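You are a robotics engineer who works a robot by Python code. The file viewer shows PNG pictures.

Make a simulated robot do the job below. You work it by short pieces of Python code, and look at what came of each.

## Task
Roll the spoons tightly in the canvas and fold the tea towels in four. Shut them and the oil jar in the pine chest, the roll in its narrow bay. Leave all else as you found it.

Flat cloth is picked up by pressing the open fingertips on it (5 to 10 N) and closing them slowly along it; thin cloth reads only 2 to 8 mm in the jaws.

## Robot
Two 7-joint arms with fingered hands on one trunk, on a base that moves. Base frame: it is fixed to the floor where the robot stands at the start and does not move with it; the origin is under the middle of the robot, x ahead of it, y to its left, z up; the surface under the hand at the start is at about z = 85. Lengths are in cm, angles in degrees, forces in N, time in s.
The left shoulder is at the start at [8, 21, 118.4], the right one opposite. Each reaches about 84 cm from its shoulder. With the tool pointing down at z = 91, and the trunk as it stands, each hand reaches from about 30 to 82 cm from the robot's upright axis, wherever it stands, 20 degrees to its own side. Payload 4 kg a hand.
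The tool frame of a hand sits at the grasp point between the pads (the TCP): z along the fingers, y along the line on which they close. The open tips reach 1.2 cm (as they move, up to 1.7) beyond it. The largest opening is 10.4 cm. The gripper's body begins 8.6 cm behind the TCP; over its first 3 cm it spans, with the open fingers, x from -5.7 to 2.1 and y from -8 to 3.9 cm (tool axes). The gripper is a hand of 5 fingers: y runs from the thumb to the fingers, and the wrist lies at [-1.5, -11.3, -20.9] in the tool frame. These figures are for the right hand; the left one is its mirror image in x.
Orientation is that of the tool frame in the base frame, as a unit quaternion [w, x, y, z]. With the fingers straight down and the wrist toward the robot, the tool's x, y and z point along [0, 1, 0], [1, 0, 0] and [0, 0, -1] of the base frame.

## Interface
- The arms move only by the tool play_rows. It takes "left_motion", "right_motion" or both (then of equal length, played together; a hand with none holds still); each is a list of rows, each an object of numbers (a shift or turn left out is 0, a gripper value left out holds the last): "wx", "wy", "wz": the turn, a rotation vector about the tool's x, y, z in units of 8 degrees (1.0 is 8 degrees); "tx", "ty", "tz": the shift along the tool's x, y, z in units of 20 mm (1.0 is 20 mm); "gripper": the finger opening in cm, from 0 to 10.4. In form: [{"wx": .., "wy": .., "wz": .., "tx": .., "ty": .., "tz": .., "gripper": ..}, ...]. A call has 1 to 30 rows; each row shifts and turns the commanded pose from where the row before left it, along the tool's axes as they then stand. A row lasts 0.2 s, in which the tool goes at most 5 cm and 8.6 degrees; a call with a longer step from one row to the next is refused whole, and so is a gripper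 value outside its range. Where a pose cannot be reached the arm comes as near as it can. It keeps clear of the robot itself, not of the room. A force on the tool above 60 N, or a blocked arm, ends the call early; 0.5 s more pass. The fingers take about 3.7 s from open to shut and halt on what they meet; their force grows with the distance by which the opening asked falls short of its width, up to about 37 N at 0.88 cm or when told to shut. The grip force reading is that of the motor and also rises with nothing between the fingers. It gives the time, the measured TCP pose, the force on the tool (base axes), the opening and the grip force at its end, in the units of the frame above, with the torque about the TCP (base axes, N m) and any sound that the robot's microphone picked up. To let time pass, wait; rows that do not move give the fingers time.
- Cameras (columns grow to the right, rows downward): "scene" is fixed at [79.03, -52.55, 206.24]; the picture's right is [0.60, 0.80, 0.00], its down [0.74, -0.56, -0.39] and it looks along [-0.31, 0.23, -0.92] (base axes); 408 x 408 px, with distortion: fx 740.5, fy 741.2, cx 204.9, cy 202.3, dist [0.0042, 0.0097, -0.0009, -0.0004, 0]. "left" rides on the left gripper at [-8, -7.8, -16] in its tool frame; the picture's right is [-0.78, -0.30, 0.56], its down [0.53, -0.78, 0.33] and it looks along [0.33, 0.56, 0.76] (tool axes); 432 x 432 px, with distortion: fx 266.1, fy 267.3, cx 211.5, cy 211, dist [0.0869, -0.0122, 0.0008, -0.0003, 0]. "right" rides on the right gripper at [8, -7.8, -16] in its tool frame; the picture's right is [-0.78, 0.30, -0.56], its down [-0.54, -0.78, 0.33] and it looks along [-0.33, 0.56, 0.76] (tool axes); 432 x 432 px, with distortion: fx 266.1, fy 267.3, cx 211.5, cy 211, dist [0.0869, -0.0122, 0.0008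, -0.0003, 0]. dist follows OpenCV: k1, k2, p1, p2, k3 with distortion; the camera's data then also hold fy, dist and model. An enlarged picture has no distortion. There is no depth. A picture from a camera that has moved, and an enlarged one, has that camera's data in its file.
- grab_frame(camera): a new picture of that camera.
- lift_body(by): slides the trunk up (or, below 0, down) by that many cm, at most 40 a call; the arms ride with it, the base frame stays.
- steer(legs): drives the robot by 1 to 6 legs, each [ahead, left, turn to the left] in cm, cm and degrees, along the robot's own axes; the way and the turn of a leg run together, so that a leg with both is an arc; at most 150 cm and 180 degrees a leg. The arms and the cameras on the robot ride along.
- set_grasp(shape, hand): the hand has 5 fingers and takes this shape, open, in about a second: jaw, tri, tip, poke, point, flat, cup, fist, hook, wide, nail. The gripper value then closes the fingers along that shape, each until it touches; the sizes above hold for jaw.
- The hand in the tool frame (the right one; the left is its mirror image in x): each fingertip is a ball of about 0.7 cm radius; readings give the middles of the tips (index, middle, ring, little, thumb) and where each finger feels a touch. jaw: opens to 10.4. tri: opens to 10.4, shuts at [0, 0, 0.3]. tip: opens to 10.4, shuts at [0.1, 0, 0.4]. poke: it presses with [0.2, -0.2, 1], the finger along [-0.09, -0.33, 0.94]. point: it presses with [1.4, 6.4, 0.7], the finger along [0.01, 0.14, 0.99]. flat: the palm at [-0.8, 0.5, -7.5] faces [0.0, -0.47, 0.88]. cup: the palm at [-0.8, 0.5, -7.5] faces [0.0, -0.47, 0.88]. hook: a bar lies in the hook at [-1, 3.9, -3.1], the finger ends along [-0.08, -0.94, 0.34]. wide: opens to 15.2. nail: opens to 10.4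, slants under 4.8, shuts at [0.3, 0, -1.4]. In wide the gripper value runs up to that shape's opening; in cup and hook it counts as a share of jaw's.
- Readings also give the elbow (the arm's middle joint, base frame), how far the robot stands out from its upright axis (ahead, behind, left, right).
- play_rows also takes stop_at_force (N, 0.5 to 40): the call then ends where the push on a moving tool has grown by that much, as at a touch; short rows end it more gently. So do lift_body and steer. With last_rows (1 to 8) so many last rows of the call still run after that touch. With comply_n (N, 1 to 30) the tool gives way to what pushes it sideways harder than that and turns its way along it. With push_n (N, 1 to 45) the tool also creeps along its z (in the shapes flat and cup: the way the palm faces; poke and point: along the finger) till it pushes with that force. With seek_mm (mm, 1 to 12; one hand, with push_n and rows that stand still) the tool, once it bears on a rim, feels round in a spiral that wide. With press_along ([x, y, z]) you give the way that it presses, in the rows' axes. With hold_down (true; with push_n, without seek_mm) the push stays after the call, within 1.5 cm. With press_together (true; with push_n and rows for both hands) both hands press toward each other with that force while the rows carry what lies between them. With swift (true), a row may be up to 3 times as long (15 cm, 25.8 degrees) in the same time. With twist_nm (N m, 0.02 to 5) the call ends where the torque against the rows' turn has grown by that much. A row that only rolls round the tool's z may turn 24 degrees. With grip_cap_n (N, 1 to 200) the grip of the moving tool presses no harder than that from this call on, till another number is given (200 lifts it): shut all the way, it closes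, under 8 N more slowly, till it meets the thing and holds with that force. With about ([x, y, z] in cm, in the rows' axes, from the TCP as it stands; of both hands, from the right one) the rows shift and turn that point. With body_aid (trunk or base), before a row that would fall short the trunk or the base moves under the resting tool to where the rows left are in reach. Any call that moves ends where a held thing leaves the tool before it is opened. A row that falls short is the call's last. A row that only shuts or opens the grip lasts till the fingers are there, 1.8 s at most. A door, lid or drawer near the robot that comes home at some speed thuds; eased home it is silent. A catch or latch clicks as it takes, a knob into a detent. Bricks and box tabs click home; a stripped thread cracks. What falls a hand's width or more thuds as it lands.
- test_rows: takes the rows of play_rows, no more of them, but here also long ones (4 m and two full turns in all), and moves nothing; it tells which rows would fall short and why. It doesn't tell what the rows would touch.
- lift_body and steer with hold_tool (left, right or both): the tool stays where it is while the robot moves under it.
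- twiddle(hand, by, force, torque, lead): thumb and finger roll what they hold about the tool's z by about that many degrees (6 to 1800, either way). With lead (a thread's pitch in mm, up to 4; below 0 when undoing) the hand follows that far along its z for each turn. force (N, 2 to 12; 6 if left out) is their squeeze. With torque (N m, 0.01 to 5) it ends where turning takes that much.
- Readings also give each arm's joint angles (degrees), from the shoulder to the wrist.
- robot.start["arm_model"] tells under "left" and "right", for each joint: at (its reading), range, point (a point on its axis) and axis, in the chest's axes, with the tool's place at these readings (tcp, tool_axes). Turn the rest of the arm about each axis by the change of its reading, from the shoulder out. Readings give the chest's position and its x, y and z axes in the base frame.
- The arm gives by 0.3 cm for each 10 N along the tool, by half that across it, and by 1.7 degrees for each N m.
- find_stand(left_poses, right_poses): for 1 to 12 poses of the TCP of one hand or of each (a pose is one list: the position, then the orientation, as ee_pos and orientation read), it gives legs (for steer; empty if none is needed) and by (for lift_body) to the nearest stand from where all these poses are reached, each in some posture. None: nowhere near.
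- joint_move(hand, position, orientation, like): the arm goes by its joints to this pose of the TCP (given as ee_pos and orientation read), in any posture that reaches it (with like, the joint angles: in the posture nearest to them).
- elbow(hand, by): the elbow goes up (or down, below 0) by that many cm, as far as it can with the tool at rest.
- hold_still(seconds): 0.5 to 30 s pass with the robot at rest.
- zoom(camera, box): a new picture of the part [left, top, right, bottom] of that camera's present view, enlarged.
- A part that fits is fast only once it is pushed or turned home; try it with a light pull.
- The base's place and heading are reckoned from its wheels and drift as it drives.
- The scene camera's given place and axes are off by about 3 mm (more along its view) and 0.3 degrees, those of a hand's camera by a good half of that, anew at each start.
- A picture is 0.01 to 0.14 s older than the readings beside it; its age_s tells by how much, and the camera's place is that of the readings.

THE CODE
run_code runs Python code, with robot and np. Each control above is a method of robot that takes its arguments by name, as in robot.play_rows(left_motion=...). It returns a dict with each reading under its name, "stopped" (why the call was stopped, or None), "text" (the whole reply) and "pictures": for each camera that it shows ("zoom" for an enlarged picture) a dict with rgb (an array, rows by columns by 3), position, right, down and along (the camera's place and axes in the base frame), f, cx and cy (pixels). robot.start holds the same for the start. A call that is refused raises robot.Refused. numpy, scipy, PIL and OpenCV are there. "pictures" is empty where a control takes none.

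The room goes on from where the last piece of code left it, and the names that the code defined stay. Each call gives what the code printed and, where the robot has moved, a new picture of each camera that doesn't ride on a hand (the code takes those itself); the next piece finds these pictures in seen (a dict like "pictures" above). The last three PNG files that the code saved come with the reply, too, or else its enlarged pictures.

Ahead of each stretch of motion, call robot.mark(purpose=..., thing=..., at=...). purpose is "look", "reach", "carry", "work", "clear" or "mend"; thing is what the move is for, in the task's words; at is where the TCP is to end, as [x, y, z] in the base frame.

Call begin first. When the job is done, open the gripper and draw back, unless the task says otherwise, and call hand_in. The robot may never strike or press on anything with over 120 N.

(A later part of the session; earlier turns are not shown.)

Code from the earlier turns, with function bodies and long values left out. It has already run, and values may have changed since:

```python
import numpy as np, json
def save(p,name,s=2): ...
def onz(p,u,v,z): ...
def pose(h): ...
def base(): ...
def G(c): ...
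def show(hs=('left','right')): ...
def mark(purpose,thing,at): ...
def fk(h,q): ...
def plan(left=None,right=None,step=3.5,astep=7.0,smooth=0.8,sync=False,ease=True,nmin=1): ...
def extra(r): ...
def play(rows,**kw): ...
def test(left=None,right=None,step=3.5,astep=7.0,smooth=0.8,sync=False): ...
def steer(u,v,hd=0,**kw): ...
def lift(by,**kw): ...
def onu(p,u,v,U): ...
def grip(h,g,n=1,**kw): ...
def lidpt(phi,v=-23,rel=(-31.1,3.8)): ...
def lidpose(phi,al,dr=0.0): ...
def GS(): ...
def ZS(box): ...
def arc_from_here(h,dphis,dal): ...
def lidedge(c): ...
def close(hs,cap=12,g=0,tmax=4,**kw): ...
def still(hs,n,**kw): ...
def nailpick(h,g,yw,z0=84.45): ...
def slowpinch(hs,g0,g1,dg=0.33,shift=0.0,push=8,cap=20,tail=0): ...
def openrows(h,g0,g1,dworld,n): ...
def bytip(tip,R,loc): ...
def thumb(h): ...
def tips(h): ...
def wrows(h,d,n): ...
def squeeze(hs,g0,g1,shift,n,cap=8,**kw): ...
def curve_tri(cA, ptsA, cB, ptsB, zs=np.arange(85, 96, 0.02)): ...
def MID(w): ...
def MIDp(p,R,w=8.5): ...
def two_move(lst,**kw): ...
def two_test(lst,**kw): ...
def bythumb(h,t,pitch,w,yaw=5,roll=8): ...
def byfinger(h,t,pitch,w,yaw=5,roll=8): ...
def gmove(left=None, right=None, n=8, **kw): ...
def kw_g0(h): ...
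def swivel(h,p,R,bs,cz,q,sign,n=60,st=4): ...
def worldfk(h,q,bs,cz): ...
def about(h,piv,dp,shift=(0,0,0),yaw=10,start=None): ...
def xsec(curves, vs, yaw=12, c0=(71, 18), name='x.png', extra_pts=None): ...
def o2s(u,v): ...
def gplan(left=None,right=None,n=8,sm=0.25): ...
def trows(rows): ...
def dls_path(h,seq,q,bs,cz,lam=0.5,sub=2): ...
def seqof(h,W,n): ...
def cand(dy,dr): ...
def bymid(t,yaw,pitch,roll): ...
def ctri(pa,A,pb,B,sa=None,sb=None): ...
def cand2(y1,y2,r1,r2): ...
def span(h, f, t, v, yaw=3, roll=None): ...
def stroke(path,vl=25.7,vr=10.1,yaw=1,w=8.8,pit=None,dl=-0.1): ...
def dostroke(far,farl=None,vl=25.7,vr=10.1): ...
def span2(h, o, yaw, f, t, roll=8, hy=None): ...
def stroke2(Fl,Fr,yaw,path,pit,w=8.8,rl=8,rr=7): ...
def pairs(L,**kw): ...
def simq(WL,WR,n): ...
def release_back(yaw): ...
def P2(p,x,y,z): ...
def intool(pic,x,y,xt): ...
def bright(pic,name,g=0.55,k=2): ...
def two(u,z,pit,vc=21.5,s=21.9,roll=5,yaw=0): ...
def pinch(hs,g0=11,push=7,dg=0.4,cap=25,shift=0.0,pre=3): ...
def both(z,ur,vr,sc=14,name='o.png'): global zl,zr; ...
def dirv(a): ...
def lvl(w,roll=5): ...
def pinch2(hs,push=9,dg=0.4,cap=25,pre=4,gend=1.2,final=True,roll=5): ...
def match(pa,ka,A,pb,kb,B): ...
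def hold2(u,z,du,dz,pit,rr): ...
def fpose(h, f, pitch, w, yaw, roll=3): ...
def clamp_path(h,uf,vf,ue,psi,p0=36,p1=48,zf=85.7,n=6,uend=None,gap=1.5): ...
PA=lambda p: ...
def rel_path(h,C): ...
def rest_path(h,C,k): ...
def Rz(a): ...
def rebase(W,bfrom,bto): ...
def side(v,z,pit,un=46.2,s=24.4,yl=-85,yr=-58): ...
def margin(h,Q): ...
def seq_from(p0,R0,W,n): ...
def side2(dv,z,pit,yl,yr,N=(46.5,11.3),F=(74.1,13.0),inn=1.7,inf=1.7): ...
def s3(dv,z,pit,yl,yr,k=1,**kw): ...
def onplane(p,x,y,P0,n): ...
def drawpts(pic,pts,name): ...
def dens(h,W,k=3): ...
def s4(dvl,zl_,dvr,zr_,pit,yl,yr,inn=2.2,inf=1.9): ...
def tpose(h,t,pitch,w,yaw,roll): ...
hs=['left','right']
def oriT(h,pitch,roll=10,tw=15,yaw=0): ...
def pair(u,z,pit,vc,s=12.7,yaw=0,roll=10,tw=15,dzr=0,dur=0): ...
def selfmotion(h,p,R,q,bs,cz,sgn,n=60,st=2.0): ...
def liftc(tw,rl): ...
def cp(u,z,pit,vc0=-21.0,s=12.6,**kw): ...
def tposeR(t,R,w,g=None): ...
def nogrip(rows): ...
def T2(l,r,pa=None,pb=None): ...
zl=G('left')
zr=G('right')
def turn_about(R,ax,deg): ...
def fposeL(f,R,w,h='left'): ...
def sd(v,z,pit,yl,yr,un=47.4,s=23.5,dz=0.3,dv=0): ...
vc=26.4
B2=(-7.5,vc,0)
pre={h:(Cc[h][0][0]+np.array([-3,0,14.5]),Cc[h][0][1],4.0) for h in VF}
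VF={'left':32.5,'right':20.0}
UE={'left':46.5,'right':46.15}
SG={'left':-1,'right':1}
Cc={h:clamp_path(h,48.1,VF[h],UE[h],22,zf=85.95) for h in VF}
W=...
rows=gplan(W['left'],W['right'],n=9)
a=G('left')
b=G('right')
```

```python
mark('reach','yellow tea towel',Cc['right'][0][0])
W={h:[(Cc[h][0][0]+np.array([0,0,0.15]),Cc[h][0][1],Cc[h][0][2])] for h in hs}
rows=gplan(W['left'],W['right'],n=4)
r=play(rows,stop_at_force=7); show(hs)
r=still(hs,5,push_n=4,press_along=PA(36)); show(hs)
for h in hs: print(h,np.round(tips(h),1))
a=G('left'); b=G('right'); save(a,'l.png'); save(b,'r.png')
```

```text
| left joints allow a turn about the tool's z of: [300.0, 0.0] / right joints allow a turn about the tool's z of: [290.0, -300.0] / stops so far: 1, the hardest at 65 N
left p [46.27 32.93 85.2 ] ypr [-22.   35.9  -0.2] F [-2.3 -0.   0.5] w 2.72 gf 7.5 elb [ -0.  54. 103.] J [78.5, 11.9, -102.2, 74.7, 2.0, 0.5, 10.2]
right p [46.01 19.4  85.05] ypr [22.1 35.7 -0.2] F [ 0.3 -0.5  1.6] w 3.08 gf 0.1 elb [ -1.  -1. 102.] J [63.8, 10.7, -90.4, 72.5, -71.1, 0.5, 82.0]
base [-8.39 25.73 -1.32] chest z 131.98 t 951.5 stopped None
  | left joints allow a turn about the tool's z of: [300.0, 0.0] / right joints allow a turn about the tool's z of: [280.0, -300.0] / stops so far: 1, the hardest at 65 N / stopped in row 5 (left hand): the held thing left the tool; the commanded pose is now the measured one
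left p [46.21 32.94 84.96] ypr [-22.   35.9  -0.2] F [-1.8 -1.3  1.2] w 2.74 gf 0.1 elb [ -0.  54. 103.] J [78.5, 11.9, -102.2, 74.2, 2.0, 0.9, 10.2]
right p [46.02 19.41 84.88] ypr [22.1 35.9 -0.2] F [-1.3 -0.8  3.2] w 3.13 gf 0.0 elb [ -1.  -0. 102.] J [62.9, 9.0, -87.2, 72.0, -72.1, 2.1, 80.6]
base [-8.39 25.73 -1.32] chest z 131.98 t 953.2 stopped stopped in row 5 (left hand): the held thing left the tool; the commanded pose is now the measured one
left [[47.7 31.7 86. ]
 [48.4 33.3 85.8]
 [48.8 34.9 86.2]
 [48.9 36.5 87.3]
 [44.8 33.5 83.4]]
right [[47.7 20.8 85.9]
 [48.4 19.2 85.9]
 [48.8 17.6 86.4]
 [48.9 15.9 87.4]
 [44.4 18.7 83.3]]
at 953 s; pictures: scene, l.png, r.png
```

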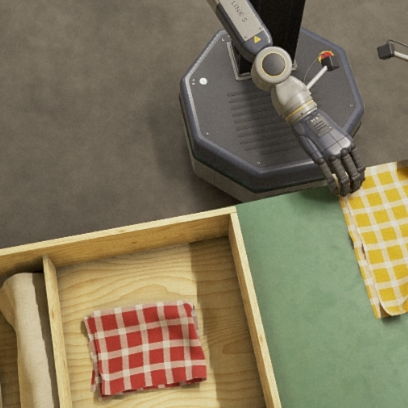

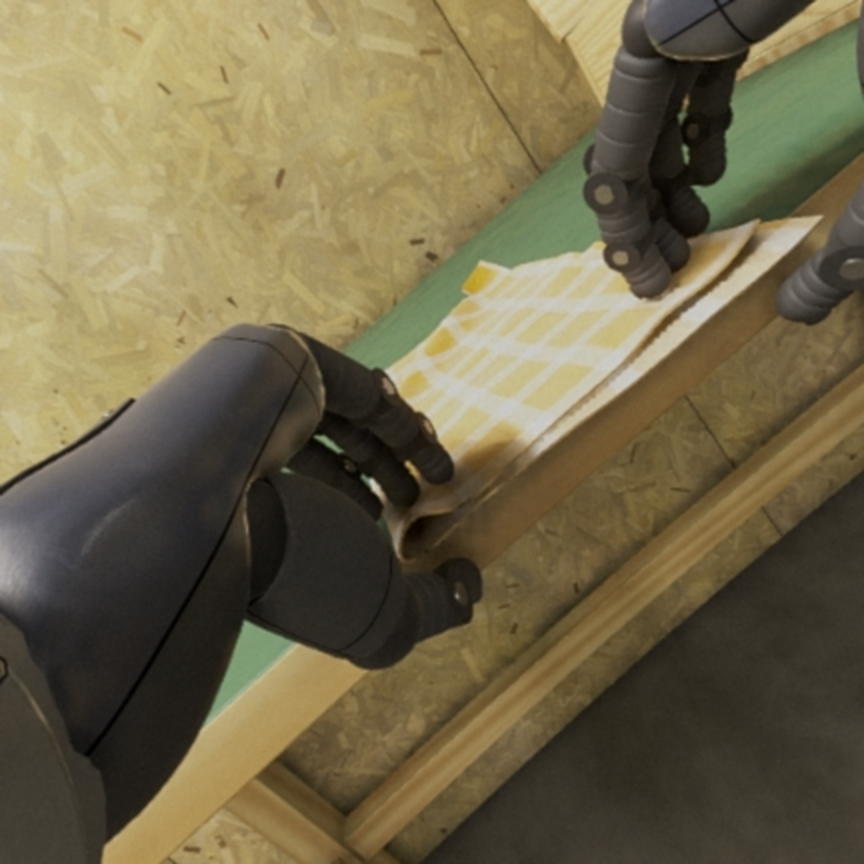

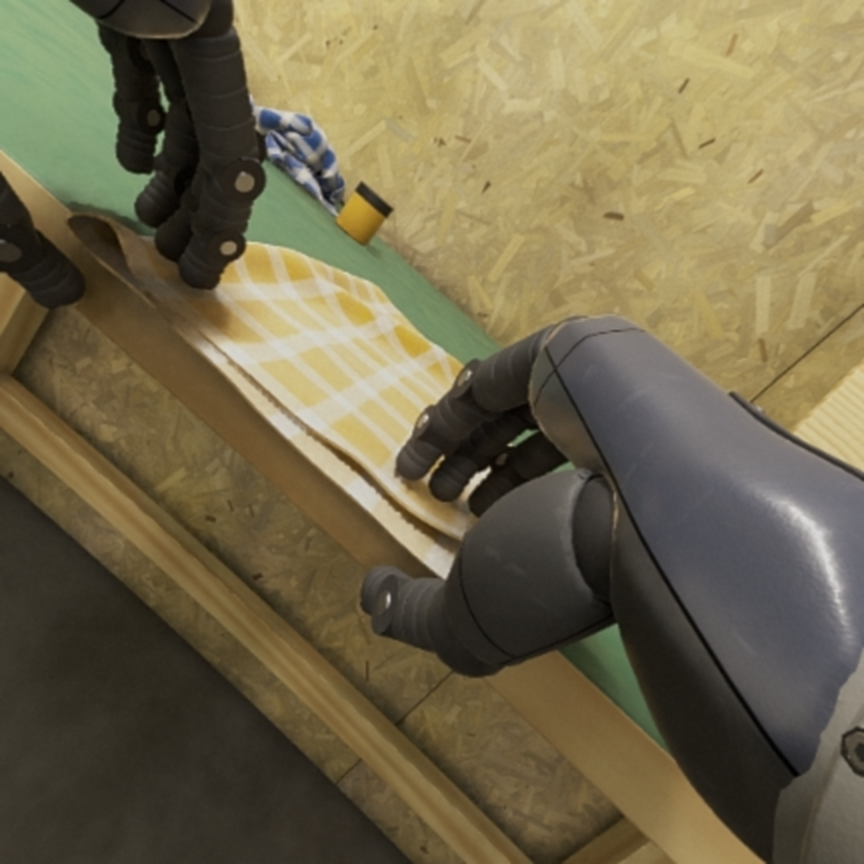

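```python
mark('work','yellow tea towel',Cc['right'][4][0])
W={h:rel_path(h,Cc[h])[:4] for h in hs}
rows=gplan(W['left'],W['right'],n=8)
r=play(rows,push_n=4,press_along=PA(40)); show(hs)
for h in hs: print(h,np.round(tips(h),1))
a=G('left'); b=G('right'); save(a,'l.png'); save(b,'r.png')
```

```text
| left joints allow a turn about the tool's z of: [290.0, -10.0] / right joints allow a turn about the tool's z of: [0.0, -290.0] / stops so far: 1, the hardest at 65 N
left p [45.81 32.77 85.07] ypr [-22.1  44.5   0.3] F [ 0.1 -1.   4.7] w 1.36 gf 5.1 elb [ -1.  52. 102.] J [88.4, 9.2, -110.0, 68.9, 1.7, 15.7, 6.9]
right p [45.44 19.78 85.06] ypr [22.  44.1 -0.1] F [0.5 0.3 4.3] w 1.72 gf 11.7 elb [ -3.   5. 102.] J [49.8, -0.3, -62.1, 67.3, -39.8, 17.6, 36.4]
base [-8.39 25.73 -1.32] chest z 131.99 t 955.4 stopped None
left [[46.7 31.8 85.8]
 [47.3 33.3 85.8]
 [47.4 35.  85.8]
 [47.4 36.7 86.8]
 [45.4 32.7 84.8]]
right [[46.5 20.8 85.9]
 [47.  19.2 86. ]
 [47.4 17.6 86. ]
 [47.3 15.9 87. ]
 [45.2 19.9 85.2]]
at 956 s; pictures: scene, l.png, r.png
```

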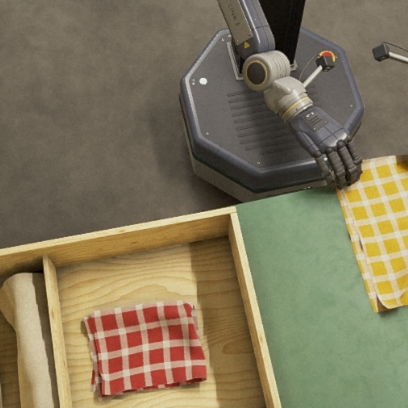

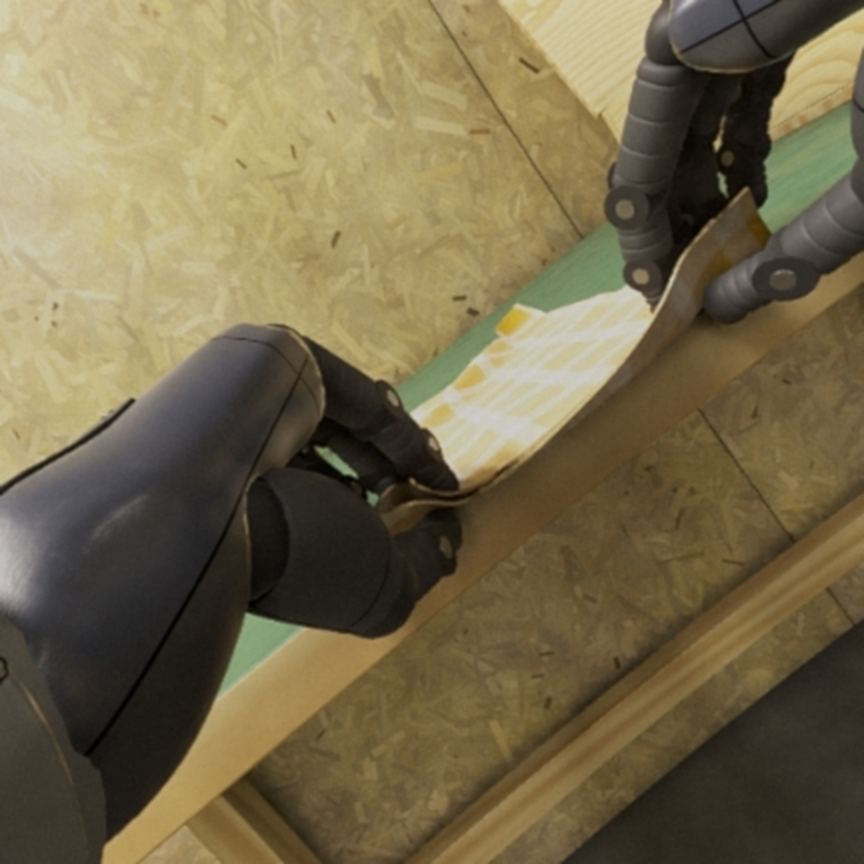

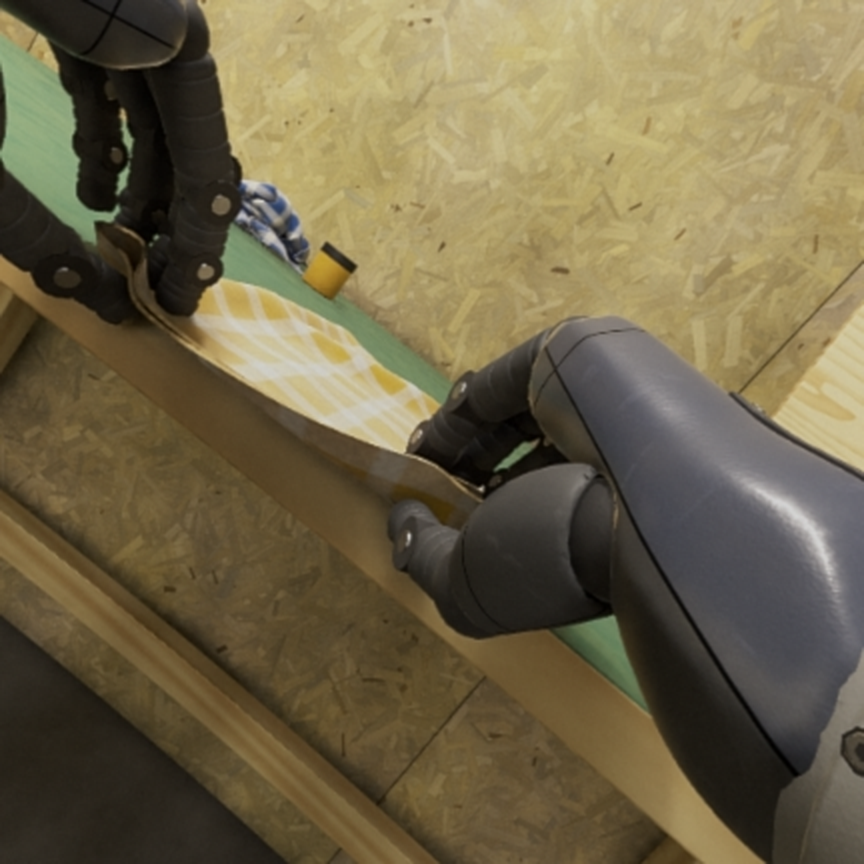

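```python
W={h:rest_path(h,Cc[h],4) for h in hs}
rows=gplan(W['left'],W['right'],n=4)
r=play(rows,push_n=3,press_along=PA(46)); show(hs)
r=close(hs,15,0,0); show(hs)
for h in hs: print(h,np.round(tips(h),1))
a=G('left'); b=G('right'); save(a,'l.png'); save(b,'r.png')
```

```text
| left joints allow a turn about the tool's z of: [280.0, -10.0] / right joints allow a turn about the tool's z of: [110.0, -290.0] / stops so far: 1, the hardest at 65 N
left p [45.59 32.64 85.24] ypr [-21.7  47.6  -0.2] F [-1.4 -0.2  3.9] w 0.83 gf 4.8 elb [ -1.  52. 102.] J [90.6, 8.8, -112.2, 66.9, 2.6, 21.0, 5.9]
right p [45.2  19.88 85.3 ] ypr [22.1 47.9 -0. ] F [ 0.4 -0.1  4.8] w 0.66 gf 3.0 elb [ -3.   5. 102.] J [50.4, -0.9, -61.9, 65.0, -32.2, 23.4, 28.0]
base [-8.39 25.73 -1.32] chest z 131.98 t 958.2 stopped None
  | left joints allow a turn about the tool's z of: [280.0, -10.0] / right joints allow a turn about the tool's z of: [110.0, -290.0] / stops so far: 1, the hardest at 65 N
left p [45.55 32.64 85.32] ypr [-21.7  47.8  -0.1] F [-1.4 -0.5  5. ] w 0.64 gf 15.2 elb [ -1.  52. 102.] J [90.7, 8.9, -112.3, 67.0, 2.7, 21.1, 5.9]
right p [45.21 19.89 85.34] ypr [22.1 48.  -0.1] F [-0.4  0.1  5.2] w 0.51 gf 14.6 elb [ -3.   5. 102.] J [50.3, -0.8, -62.0, 64.9, -31.8, 23.4, 27.8]
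base [-8.39 25.73 -1.32] chest z 131.98 t 959.2 stopped None
left [[46.4 31.8 85.9]
 [46.9 33.3 85.8]
 [46.9 35.2 85.6]
 [46.8 36.8 86.6]
 [45.3 32.6 84.8]]
right [[45.9 20.9 85.9]
 [46.6 19.4 85.9]
 [46.7 17.6 85.8]
 [46.5 15.8 86.6]
 [45.  20.  85.1]]
at 959 s; pictures: scene, l.png, r.png
```

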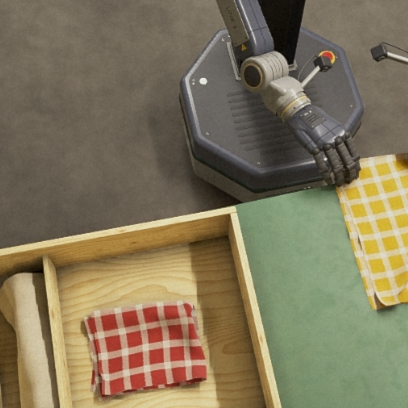

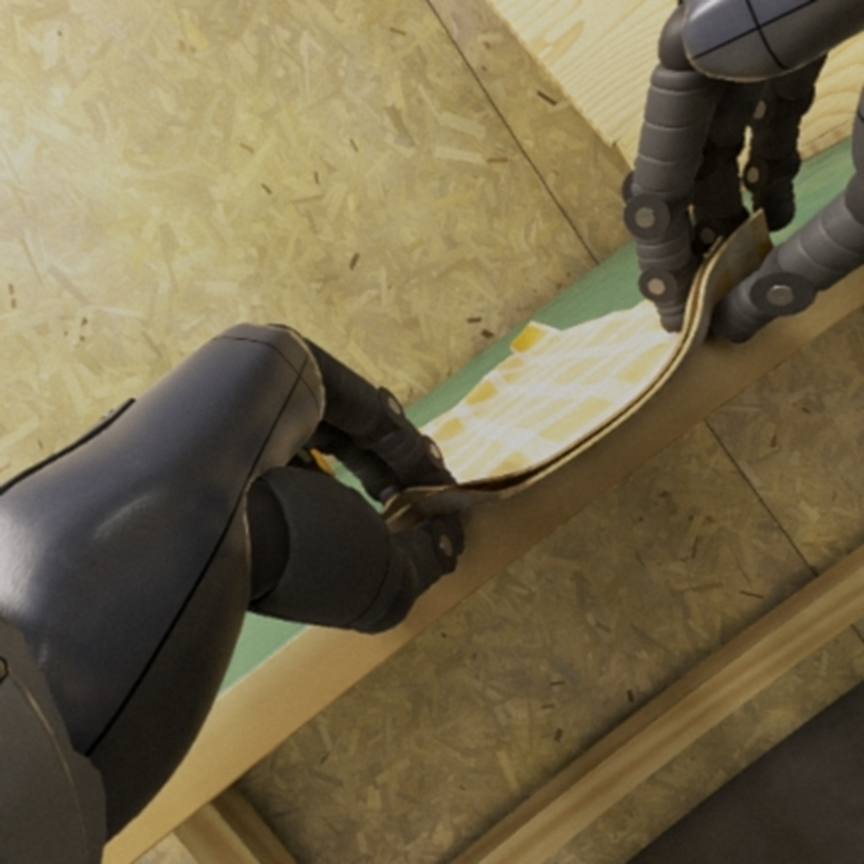

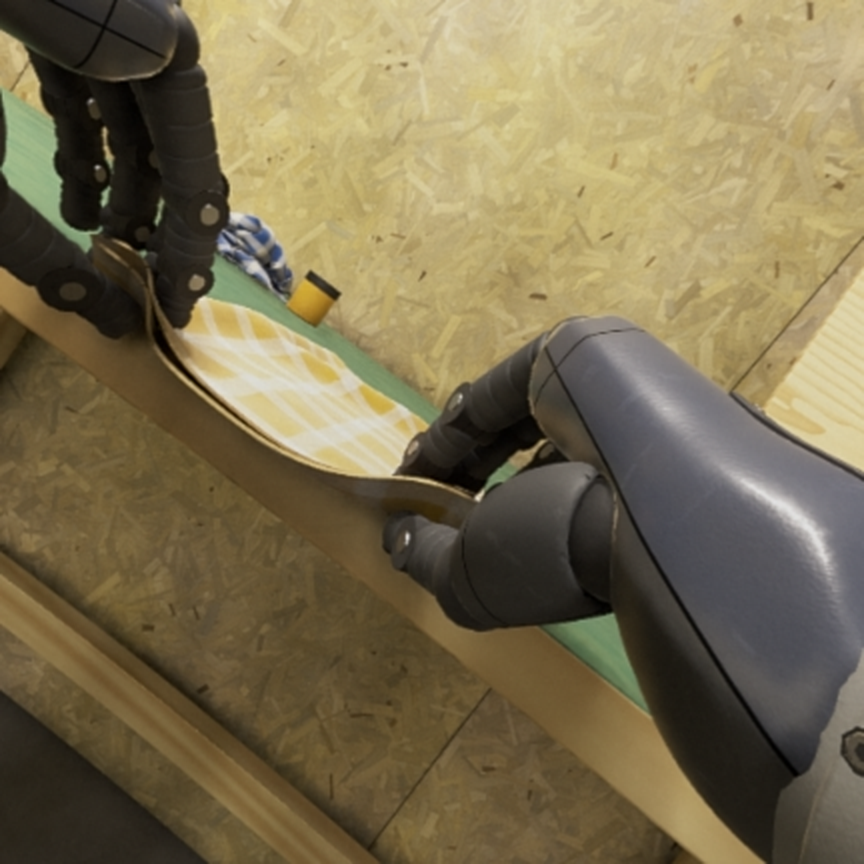

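```python
vc=26.25
def liftd(twl,rll,twr,rlr):
    def mk(i,tw,rl):
        return [pair(44.6,88.5,42,vc,roll=(16+rl)/2,tw=(15+tw)/2)[i],pair(46,94,30,vc,roll=rl,tw=tw)[i],pair(49,103,18,vc)[i],pair(53,114,10,vc)[i]]
    return mk(0,twl,rll),mk(1,twr,rlr)
for tw,rl in ((15,12),(22,18),(15,18),(22,12),(10,12),(26,22)):
    L,R=liftd(tw,rl,tw,rl)
    rows=plan(L,R,sync=True)
    tl=robot.test_rows(left_motion=rows['left_motion'])['text']; tr=robot.test_rows(right_motion=rows['right_motion'])['text']
    print(tw,rl,len(rows['left_motion']),'L:',tl[:200],'| R:',tr[:200])
```

```text
15 12 10 L: every row is in reach
left fingertips at the last pose, as now bent (base frame): [[62.2, 7.3, 113.8], [63.2, 8.6, 113.6], [63.9, 10.2, 113.6], [64.9, 11.5, 114.7], [61.2, 8.6, 113.7]] | R: right hand would fall short: row 5, 6, 7, 8, 9, 10 (row 5: joint 5 at its end (1 is at the shoulder); short by 2.4 cm and 3.0 degrees; another posture of the arm reaches the last pose; with body_aid t
22 18 10 L: every row is in reach
left fingertips at the last pose, as now bent (base frame): [[62.2, 7.3, 113.8], [63.2, 8.6, 113.6], [63.8, 10.2, 113.6], [64.9, 11.5, 114.7], [61.2, 8.6, 113.7]] | R: right hand would fall short: row 6, 9 (row 6: joint 5, 7 at its end (1 is at the shoulder); short by 2.3 cm and 5.0 degrees; another posture of the arm reaches the last pose; with body_aid the robot l
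15 18 10 L: every row is in reach
left fingertips at the last pose, as now bent (base frame): [[62.2, 7.3, 113.8], [63.2, 8.6, 113.5], [63.8, 10.2, 113.6], [64.9, 11.5, 114.6], [61.2, 8.6, 113.7]] | R: right hand would fall short: row 6, 9 (row 6: joint 5, 7 at its end (1 is at the shoulder); short by 3.4 cm and 6.0 degrees; another posture of the arm reaches the last pose; with body_aid the robot l
22 12 10 L: every row is in reach
left fingertips at the last pose, as now bent (base frame): [[62.2, 7.3, 113.8], [63.2, 8.5, 113.6], [63.9, 10.2, 113.6], [64.9, 11.5, 114.7], [61.2, 8.6, 113.7]] | R: right hand would fall short: row 5, 6, 9 (row 5: joint 5, 7 at its end (1 is at the shoulder); short by 1.1 cm and 2.0 degrees; another posture of the arm reaches the last pose; with body_aid the robo
10 12 10 L: left hand would fall short: row 5, 6, 7, 8, 9, 10 (row 5: joint 5 at its end (1 is at the shoulder); short by 2.2 cm and 3.0 degrees; another posture of the arm reaches the last pose; with body_aid th | R: every row is in reach
right fingertips at the last pose, as now bent (base frame): [[57.8, -2.8, 113.7], [57.6, -4.3, 113.5], [57.0, -6.0, 113.5], [56.5, -7.7, 114.6], [56.3, -3.1, 113.7]]
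26 22 11 L: every row is in reach
left fingertips at the last pose, as now bent (base frame): [[62.2, 7.3, 113.8], [63.2, 8.6, 113.6], [63.8, 10.2, 113.6], [64.9, 11.5, 114.7], [61.2, 8.6, 113.7]] | R: right hand would fall short: row 7, 10 (row 7: joint 5, 7 at its end (1 is at the shoulder); short by 2.0 cm and 4.0 degrees; another posture of the arm reaches the last pose; with body_aid the robot
at 959 s; pictures: scene
```

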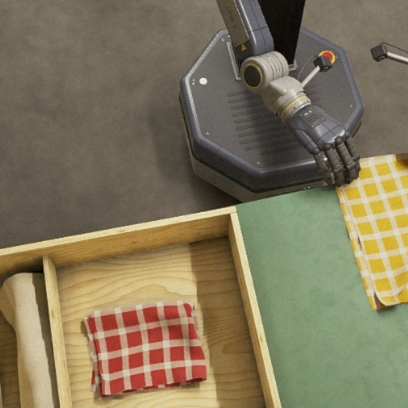

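```python
for cfg in ((20,14,9,11),(20,14,7,10),(20,14,5,10),(22,16,10,8)):
    L,R=liftd(*cfg)
    rows=plan(L,R,sync=True)
    print(cfg,trows(rows))
L,R=liftd(20,14,8,10)
simq([(w[0],w[1],0) for w in L],[(w[0],w[1],0) for w in R],16)
am=robot.start['arm_model']
print([j['range'] for j in am['right']['joints']] if 'joints' in am['right'] else am['right'].keys())
```

```text
(20, 14, 9, 11) True
(20, 14, 7, 10) True
(20, 14, 5, 10) True
(22, 16, 10, 8) True
left
[[  98.   13. -122.   78.    6.    9.    4.]
 [  73.   20.  -98.   92.   12.  -20.    9.]
 [  40.   35.  -68.   99.   16.  -55.   26.]
 [  27.   59.  -54.   90.   37.  -73.   28.]]
right
[[ 42.  -6. -52.  77. -52.  10.  47.]
 [-16.   2.  -2.  92.  -8. -26.  13.]
 [-12.  21.  -2.  96.   8. -60.  -3.]
 [-11.  46.  -0.  87.  10. -84.   0.]]
dict_keys(['at', 'range', 'point', 'axis', 'slides', 'tcp', 'tool_axes'])
at 959 s; pictures: scene
```

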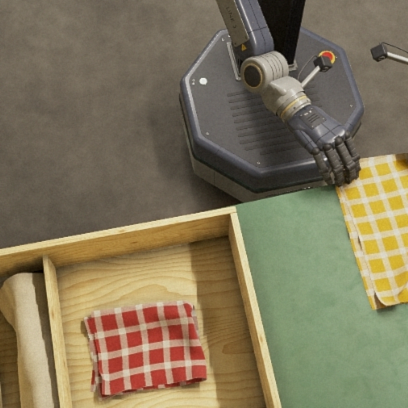

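```python
L,R=liftd(20,14,8,10)
mark('carry','yellow tea towel',R[-1][0])
rows=plan(L,R,sync=True,step=3.0,astep=5.5)
if trows(rows):
    r=play(rows); show(hs)
a=G('left'); b=G('right'); save(a,'l.png'); save(b,'r.png')
```

```text
| left joints allow a turn about the tool's z of: [130.0, -80.0] / right joints allow a turn about the tool's z of: [140.0, -120.0] / stops so far: 1, the hardest at 65 N
left p [ 53.09  32.54 113.86] ypr [-15.4  12.2  -7.2] F [-1.4  0.   0.8] w 0.39 gf 14.6 elb [ 22.  59. 116.] J [28.2, 58.9, -54.6, 91.2, 36.9, -73.4, 28.7]
right p [ 53.16  19.81 113.84] ypr [15.2 12.1  7. ] F [-2.5 -0.5  0.5] w 0.42 gf 15.1 elb [ 18.  14. 110.] J [-26.5, 47.9, 21.8, 87.5, -1.0, -85.2, -11.3]
base [-8.38 25.72 -1.32] chest z 132.0 t 964.3 stopped None
at 965 s; pictures: scene, l.png, r.png
```

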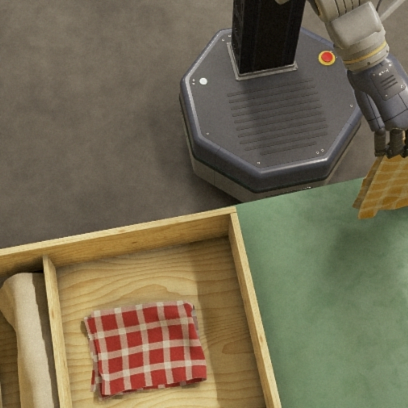

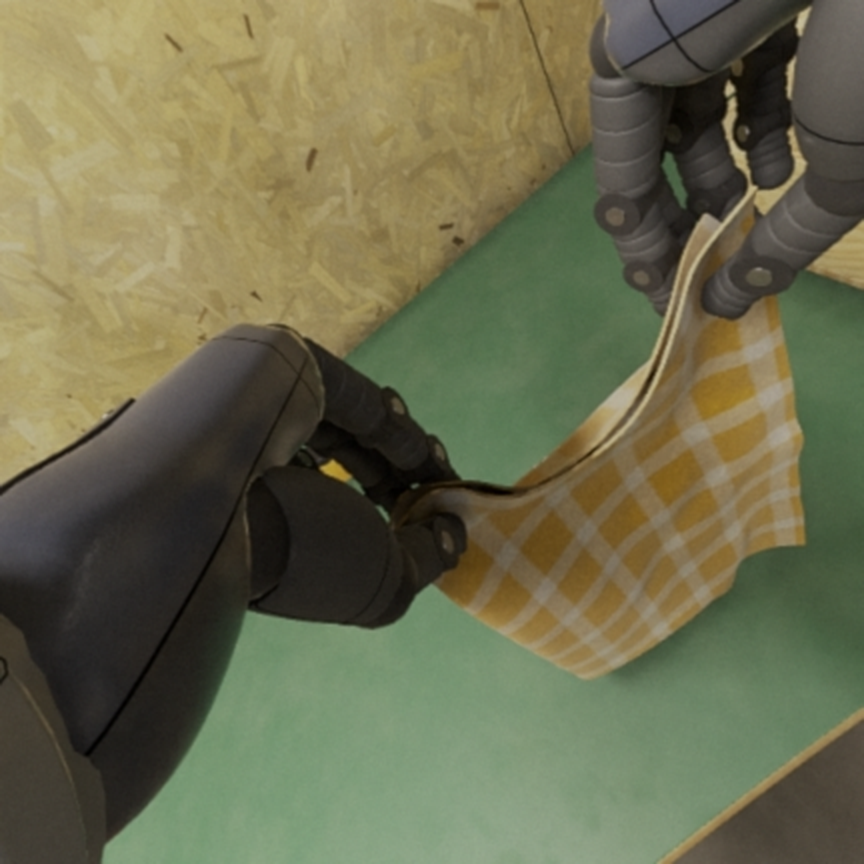

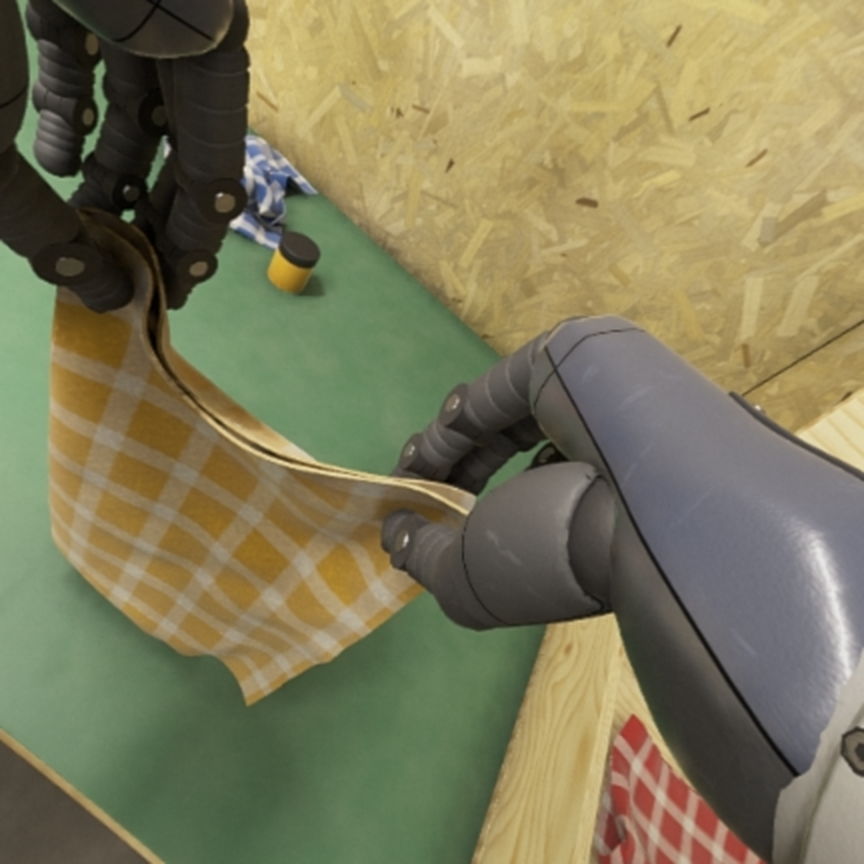

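```python
mark('carry','yellow tea towel',(77,-21,125))
r=lift(11); r=steer(15.5,-18.8,-2); show(hs)
a=G('left'); b=G('right'); save(a,'l.png'); save(b,'r.png')
```

```text
| stops so far: 1, the hardest at 65 N
  | stops so far: 1, the hardest at 65 N
left p [ 76.67 -11.82 124.85] ypr [-15.4  12.3  -7.1] F [-1.7  0.1  2. ] w 0.39 gf 14.9 elb [ 46.  15. 127.] J [28.5, 59.3, -55.3, 91.3, 37.2, -73.1, 29.2]
right p [ 76.72 -24.54 124.85] ypr [15.1 12.   7.5] F [-0.1 -0.1 -0.6] w 0.42 gf 14.9 elb [ 41. -30. 122.] J [-26.8, 48.2, 22.5, 87.5, -1.0, -85.5, -11.5]
base [ 15.23 -17.87  -1.62] chest z 142.98 t 970.3 stopped None
at 971 s; pictures: scene, l.png, r.png
```

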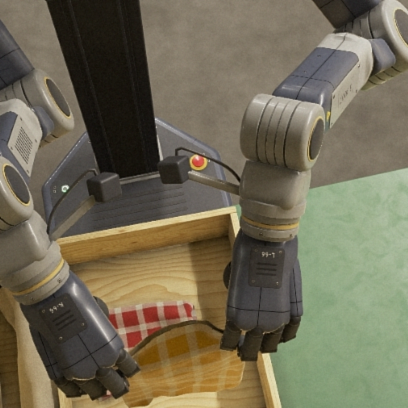

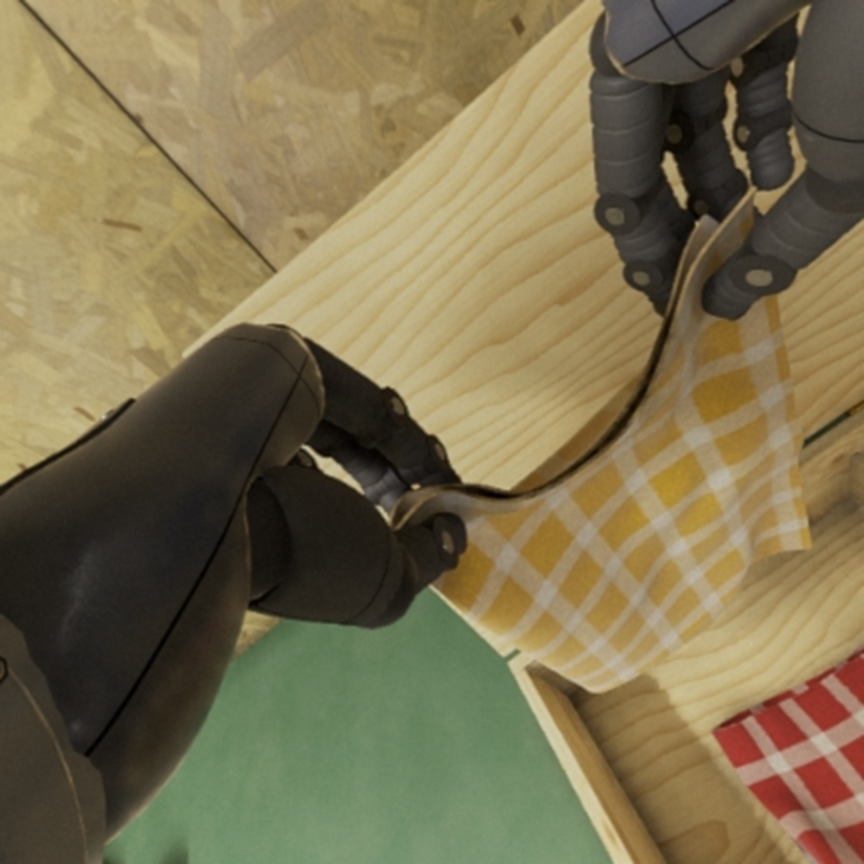

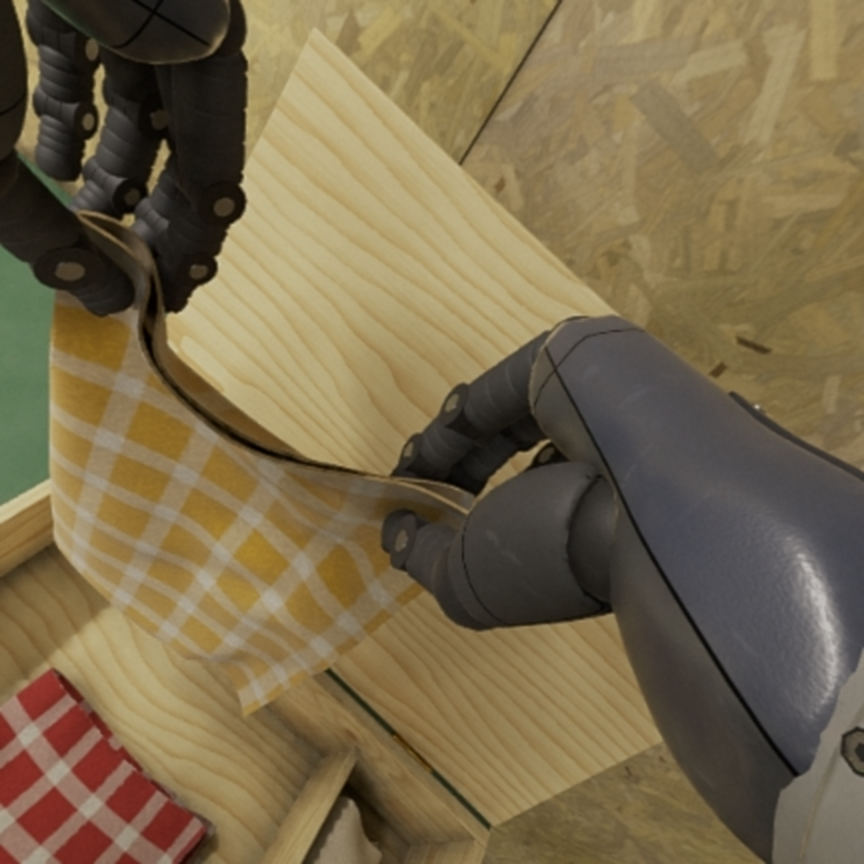

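```python
print('red far-left corner'); print(T2((714,730),(52,668),a,b))
print('red far-right', onz(b,207/2,828/2,87.2))
print('hem left'); print(T2((596,692),(56,545),a,b))
print('hem right'); print(T2((810,548),(245,716),a,b))
print('far-left inner top corner', onz(a,524/2,664/2,96.2))
print('left wall inner top near', onz(a,660/2,864/2,96.2), onz(b,0,530/2,96.2))
print('divider far top', onz(b,345/2,748/2,92.9), onz(b,262/2,864/2,92.9))
s=GS()
for nm,(x,y,z) in dict(nearleft=(229,213,96.2)).items(): print(nm,onz(s,x,y,z))
drawpts(s,[pose('left')[0],pose('right')[0]],'s.png')
```

```text
red far-left corner
([74.0, -14.6, 91.7], 0.06)
red far-right [ 73.28 -30.61  87.2 ]
hem left
([77.1, -10.4, 100.8], 0.18)
hem right
([76.4, -26.6, 100.0], 0.07)
far-left inner top corner [83.58 -6.48 96.2 ]
left wall inner top near [70.1  -7.05 96.2 ] [77.17 -6.02 96.2 ]
divider far top [ 81.16 -35.58  92.9 ] [ 72.7  -34.12  92.9 ]
nearleft [51.36 -3.19 96.2 ]
at 971 s; pictures: s.png
```

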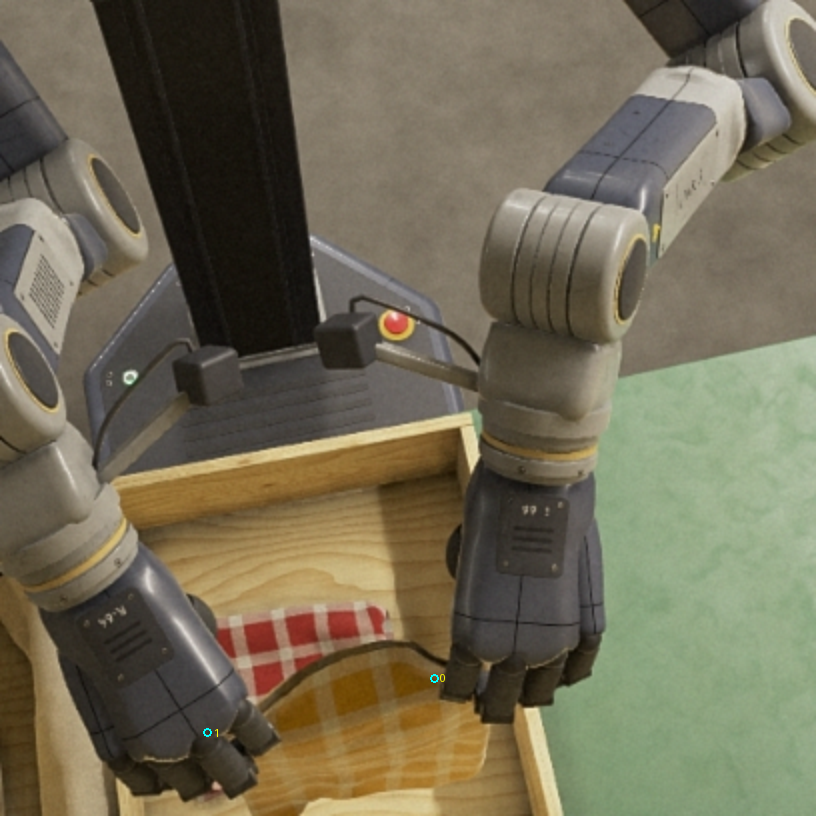

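```python
print(a['position'],b['position'])
print('red far-left', onz(a,714/2,730/2,87.2), onz(b,52/2,668/2,87.2))
print('red far-right', onz(b,207/2,828/2,87.2))
print('floor far-left corner', onz(a,577/2,712/2,86))
both(87,(50,90),(-45,0),14,'both.png')
```

```text
[ 64.33 -14.59 139.7 ] [ 64.41 -21.62 139.92]
red far-left [ 75.02 -14.6   87.2 ] [ 74.87 -13.94  87.2 ]
red far-right [ 73.28 -30.61  87.2 ]
floor far-left corner [82.04 -6.35 86.  ]
at 971 s; pictures: both.png
```

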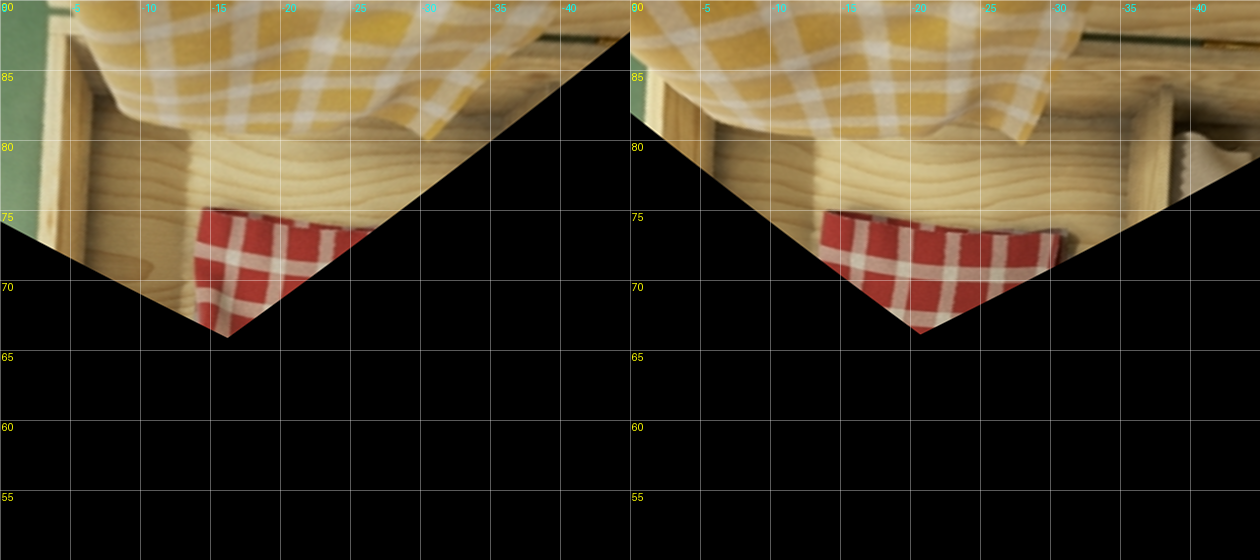

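```python
V0=-21.4
l,rr=cp(75.8,124.6,12,vc0=V0)
mark('carry','yellow tea towel',rr[0]-np.array([0,0,9.8]))
rows=plan([l],[rr],sync=True,step=1.5,astep=3)
if trows(rows):
    play(rows); r=lift(-9.8); show(hs)
a=G('left'); b=G('right'); save(a,'l.png'); save(b,'r.png')
both(88,(50,90),(-45,0),14,'both.png')
```

```text
| left joints allow a turn about the tool's z of: [130.0, -150.0] / right joints allow a turn about the tool's z of: [170.0, -150.0] / stops so far: 1, the hardest at 65 N
  | stops so far: 1, the hardest at 65 N
left p [ 76.19 -15.94 114.92] ypr [-19.5  14.2  -6.9] F [-1.2 -0.7  1.6] w 0.39 gf 14.6 elb [ 46.  14. 117.] J [24.3, 59.2, -56.6, 90.5, 35.8, -70.0, 29.6]
right p [ 75.24 -28.4  114.92] ypr [10.9 14.2  6.5] F [-0.7 -0.5  0.7] w 0.42 gf 14.9 elb [ 40. -31. 110.] J [-25.6, 43.5, 24.0, 95.0, -1.3, -85.7, -11.7]
base [ 15.23 -17.87  -1.52] chest z 133.22 t 974.9 stopped None
at 975 s; pictures: scene, l.png, r.png, both.png
```

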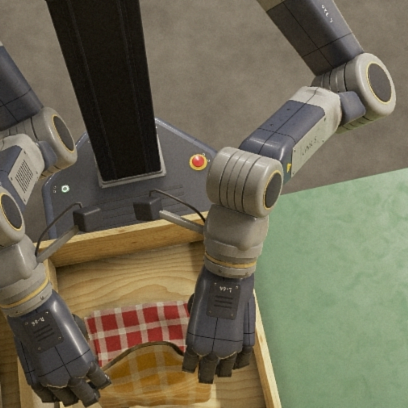

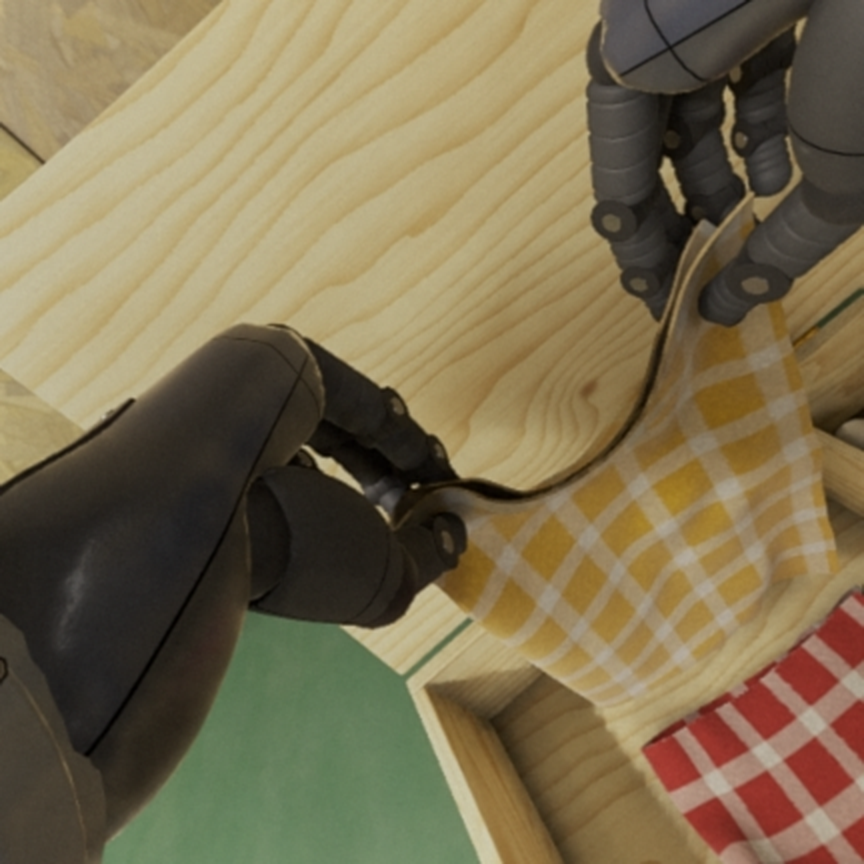

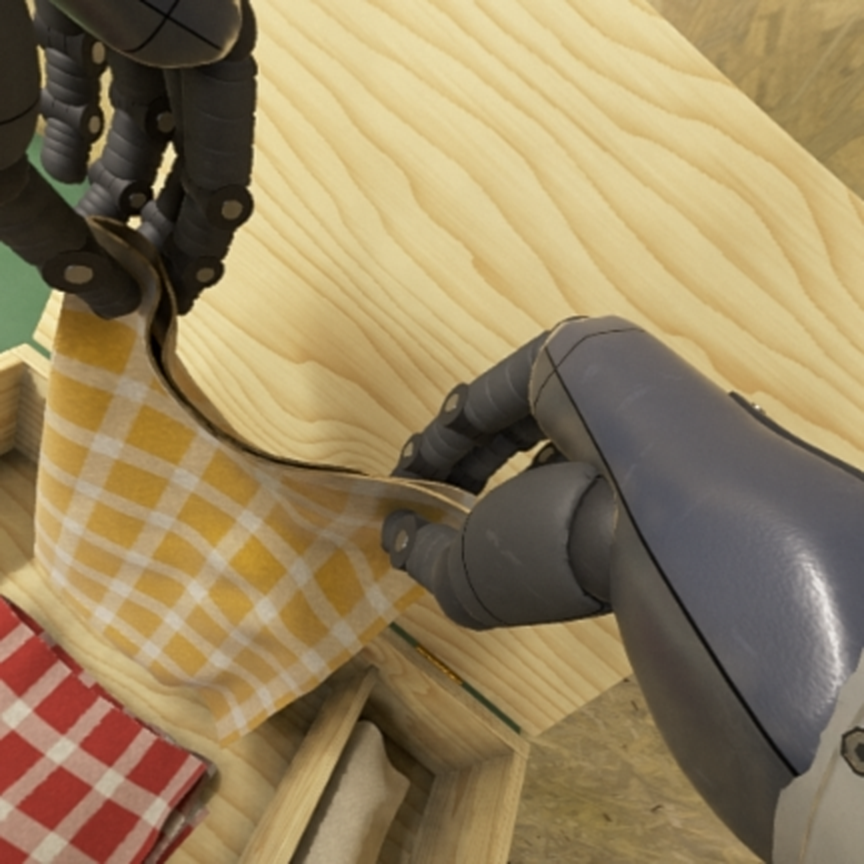

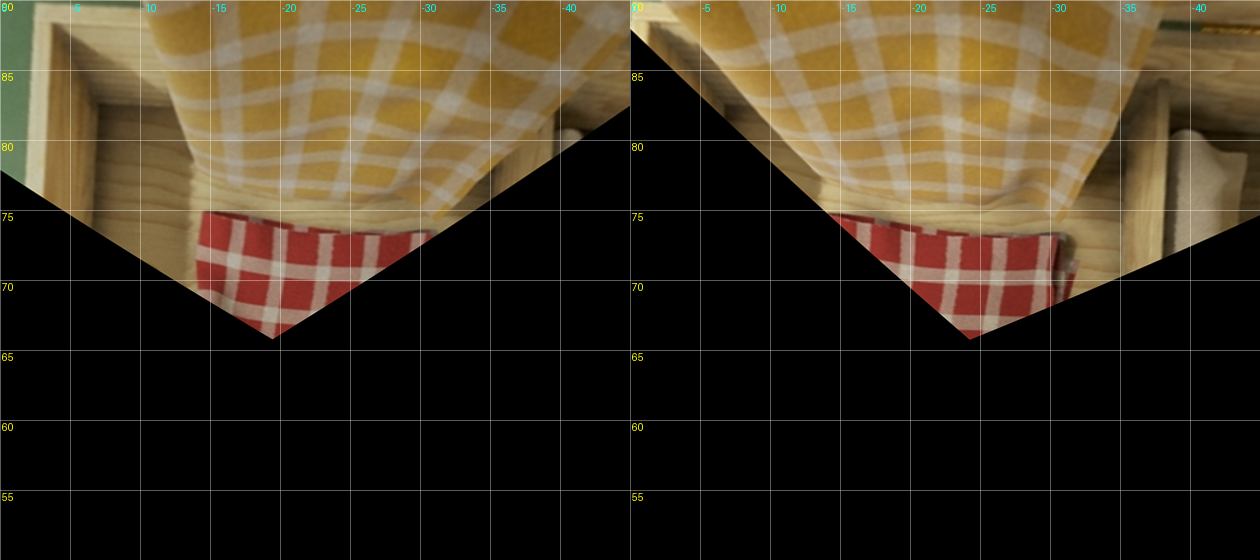

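```python
P=[cp(73.6,113.6,12,vc0=V0),cp(67,109.8,10,vc0=V0),cp(61,105.5,8,vc0=V0)]
mark('work','yellow tea towel',P[-1][1][0])
rows=plan([p[0] for p in P],[p[1] for p in P],sync=True,step=2.0,astep=4)
if trows(rows): play(rows); show(hs)
a=G('left'); b=G('right'); save(a,'l.png'); save(b,'r.png')
s=ZS([40,230,280,408]); save(s,'s.png')
```

```text
| left joints allow a turn about the tool's z of: [220.0, -60.0] / right joints allow a turn about the tool's z of: [210.0, -220.0] / stops so far: 1, the hardest at 65 N
left p [ 61.52 -14.62 105.46] ypr [-19.9  10.3  -7.2] F [-1.  -1.3  0.8] w 0.39 gf 15.4 elb [ 34.  15. 108.] J [45.2, 32.1, -76.7, 117.0, 18.6, -74.9, 30.6]
right p [ 60.49 -27.24 105.41] ypr [10.3 10.5  7.8] F [ 0.5 -1.4  0.8] w 0.42 gf 15.2 elb [ 24. -37. 103.] J [-37.0, 9.1, 24.6, 120.5, 3.2, -81.1, 1.8]
base [ 15.23 -17.87  -1.52] chest z 133.18 t 977.8 stopped None
at 978 s; pictures: scene, l.png, r.png, s.png
```

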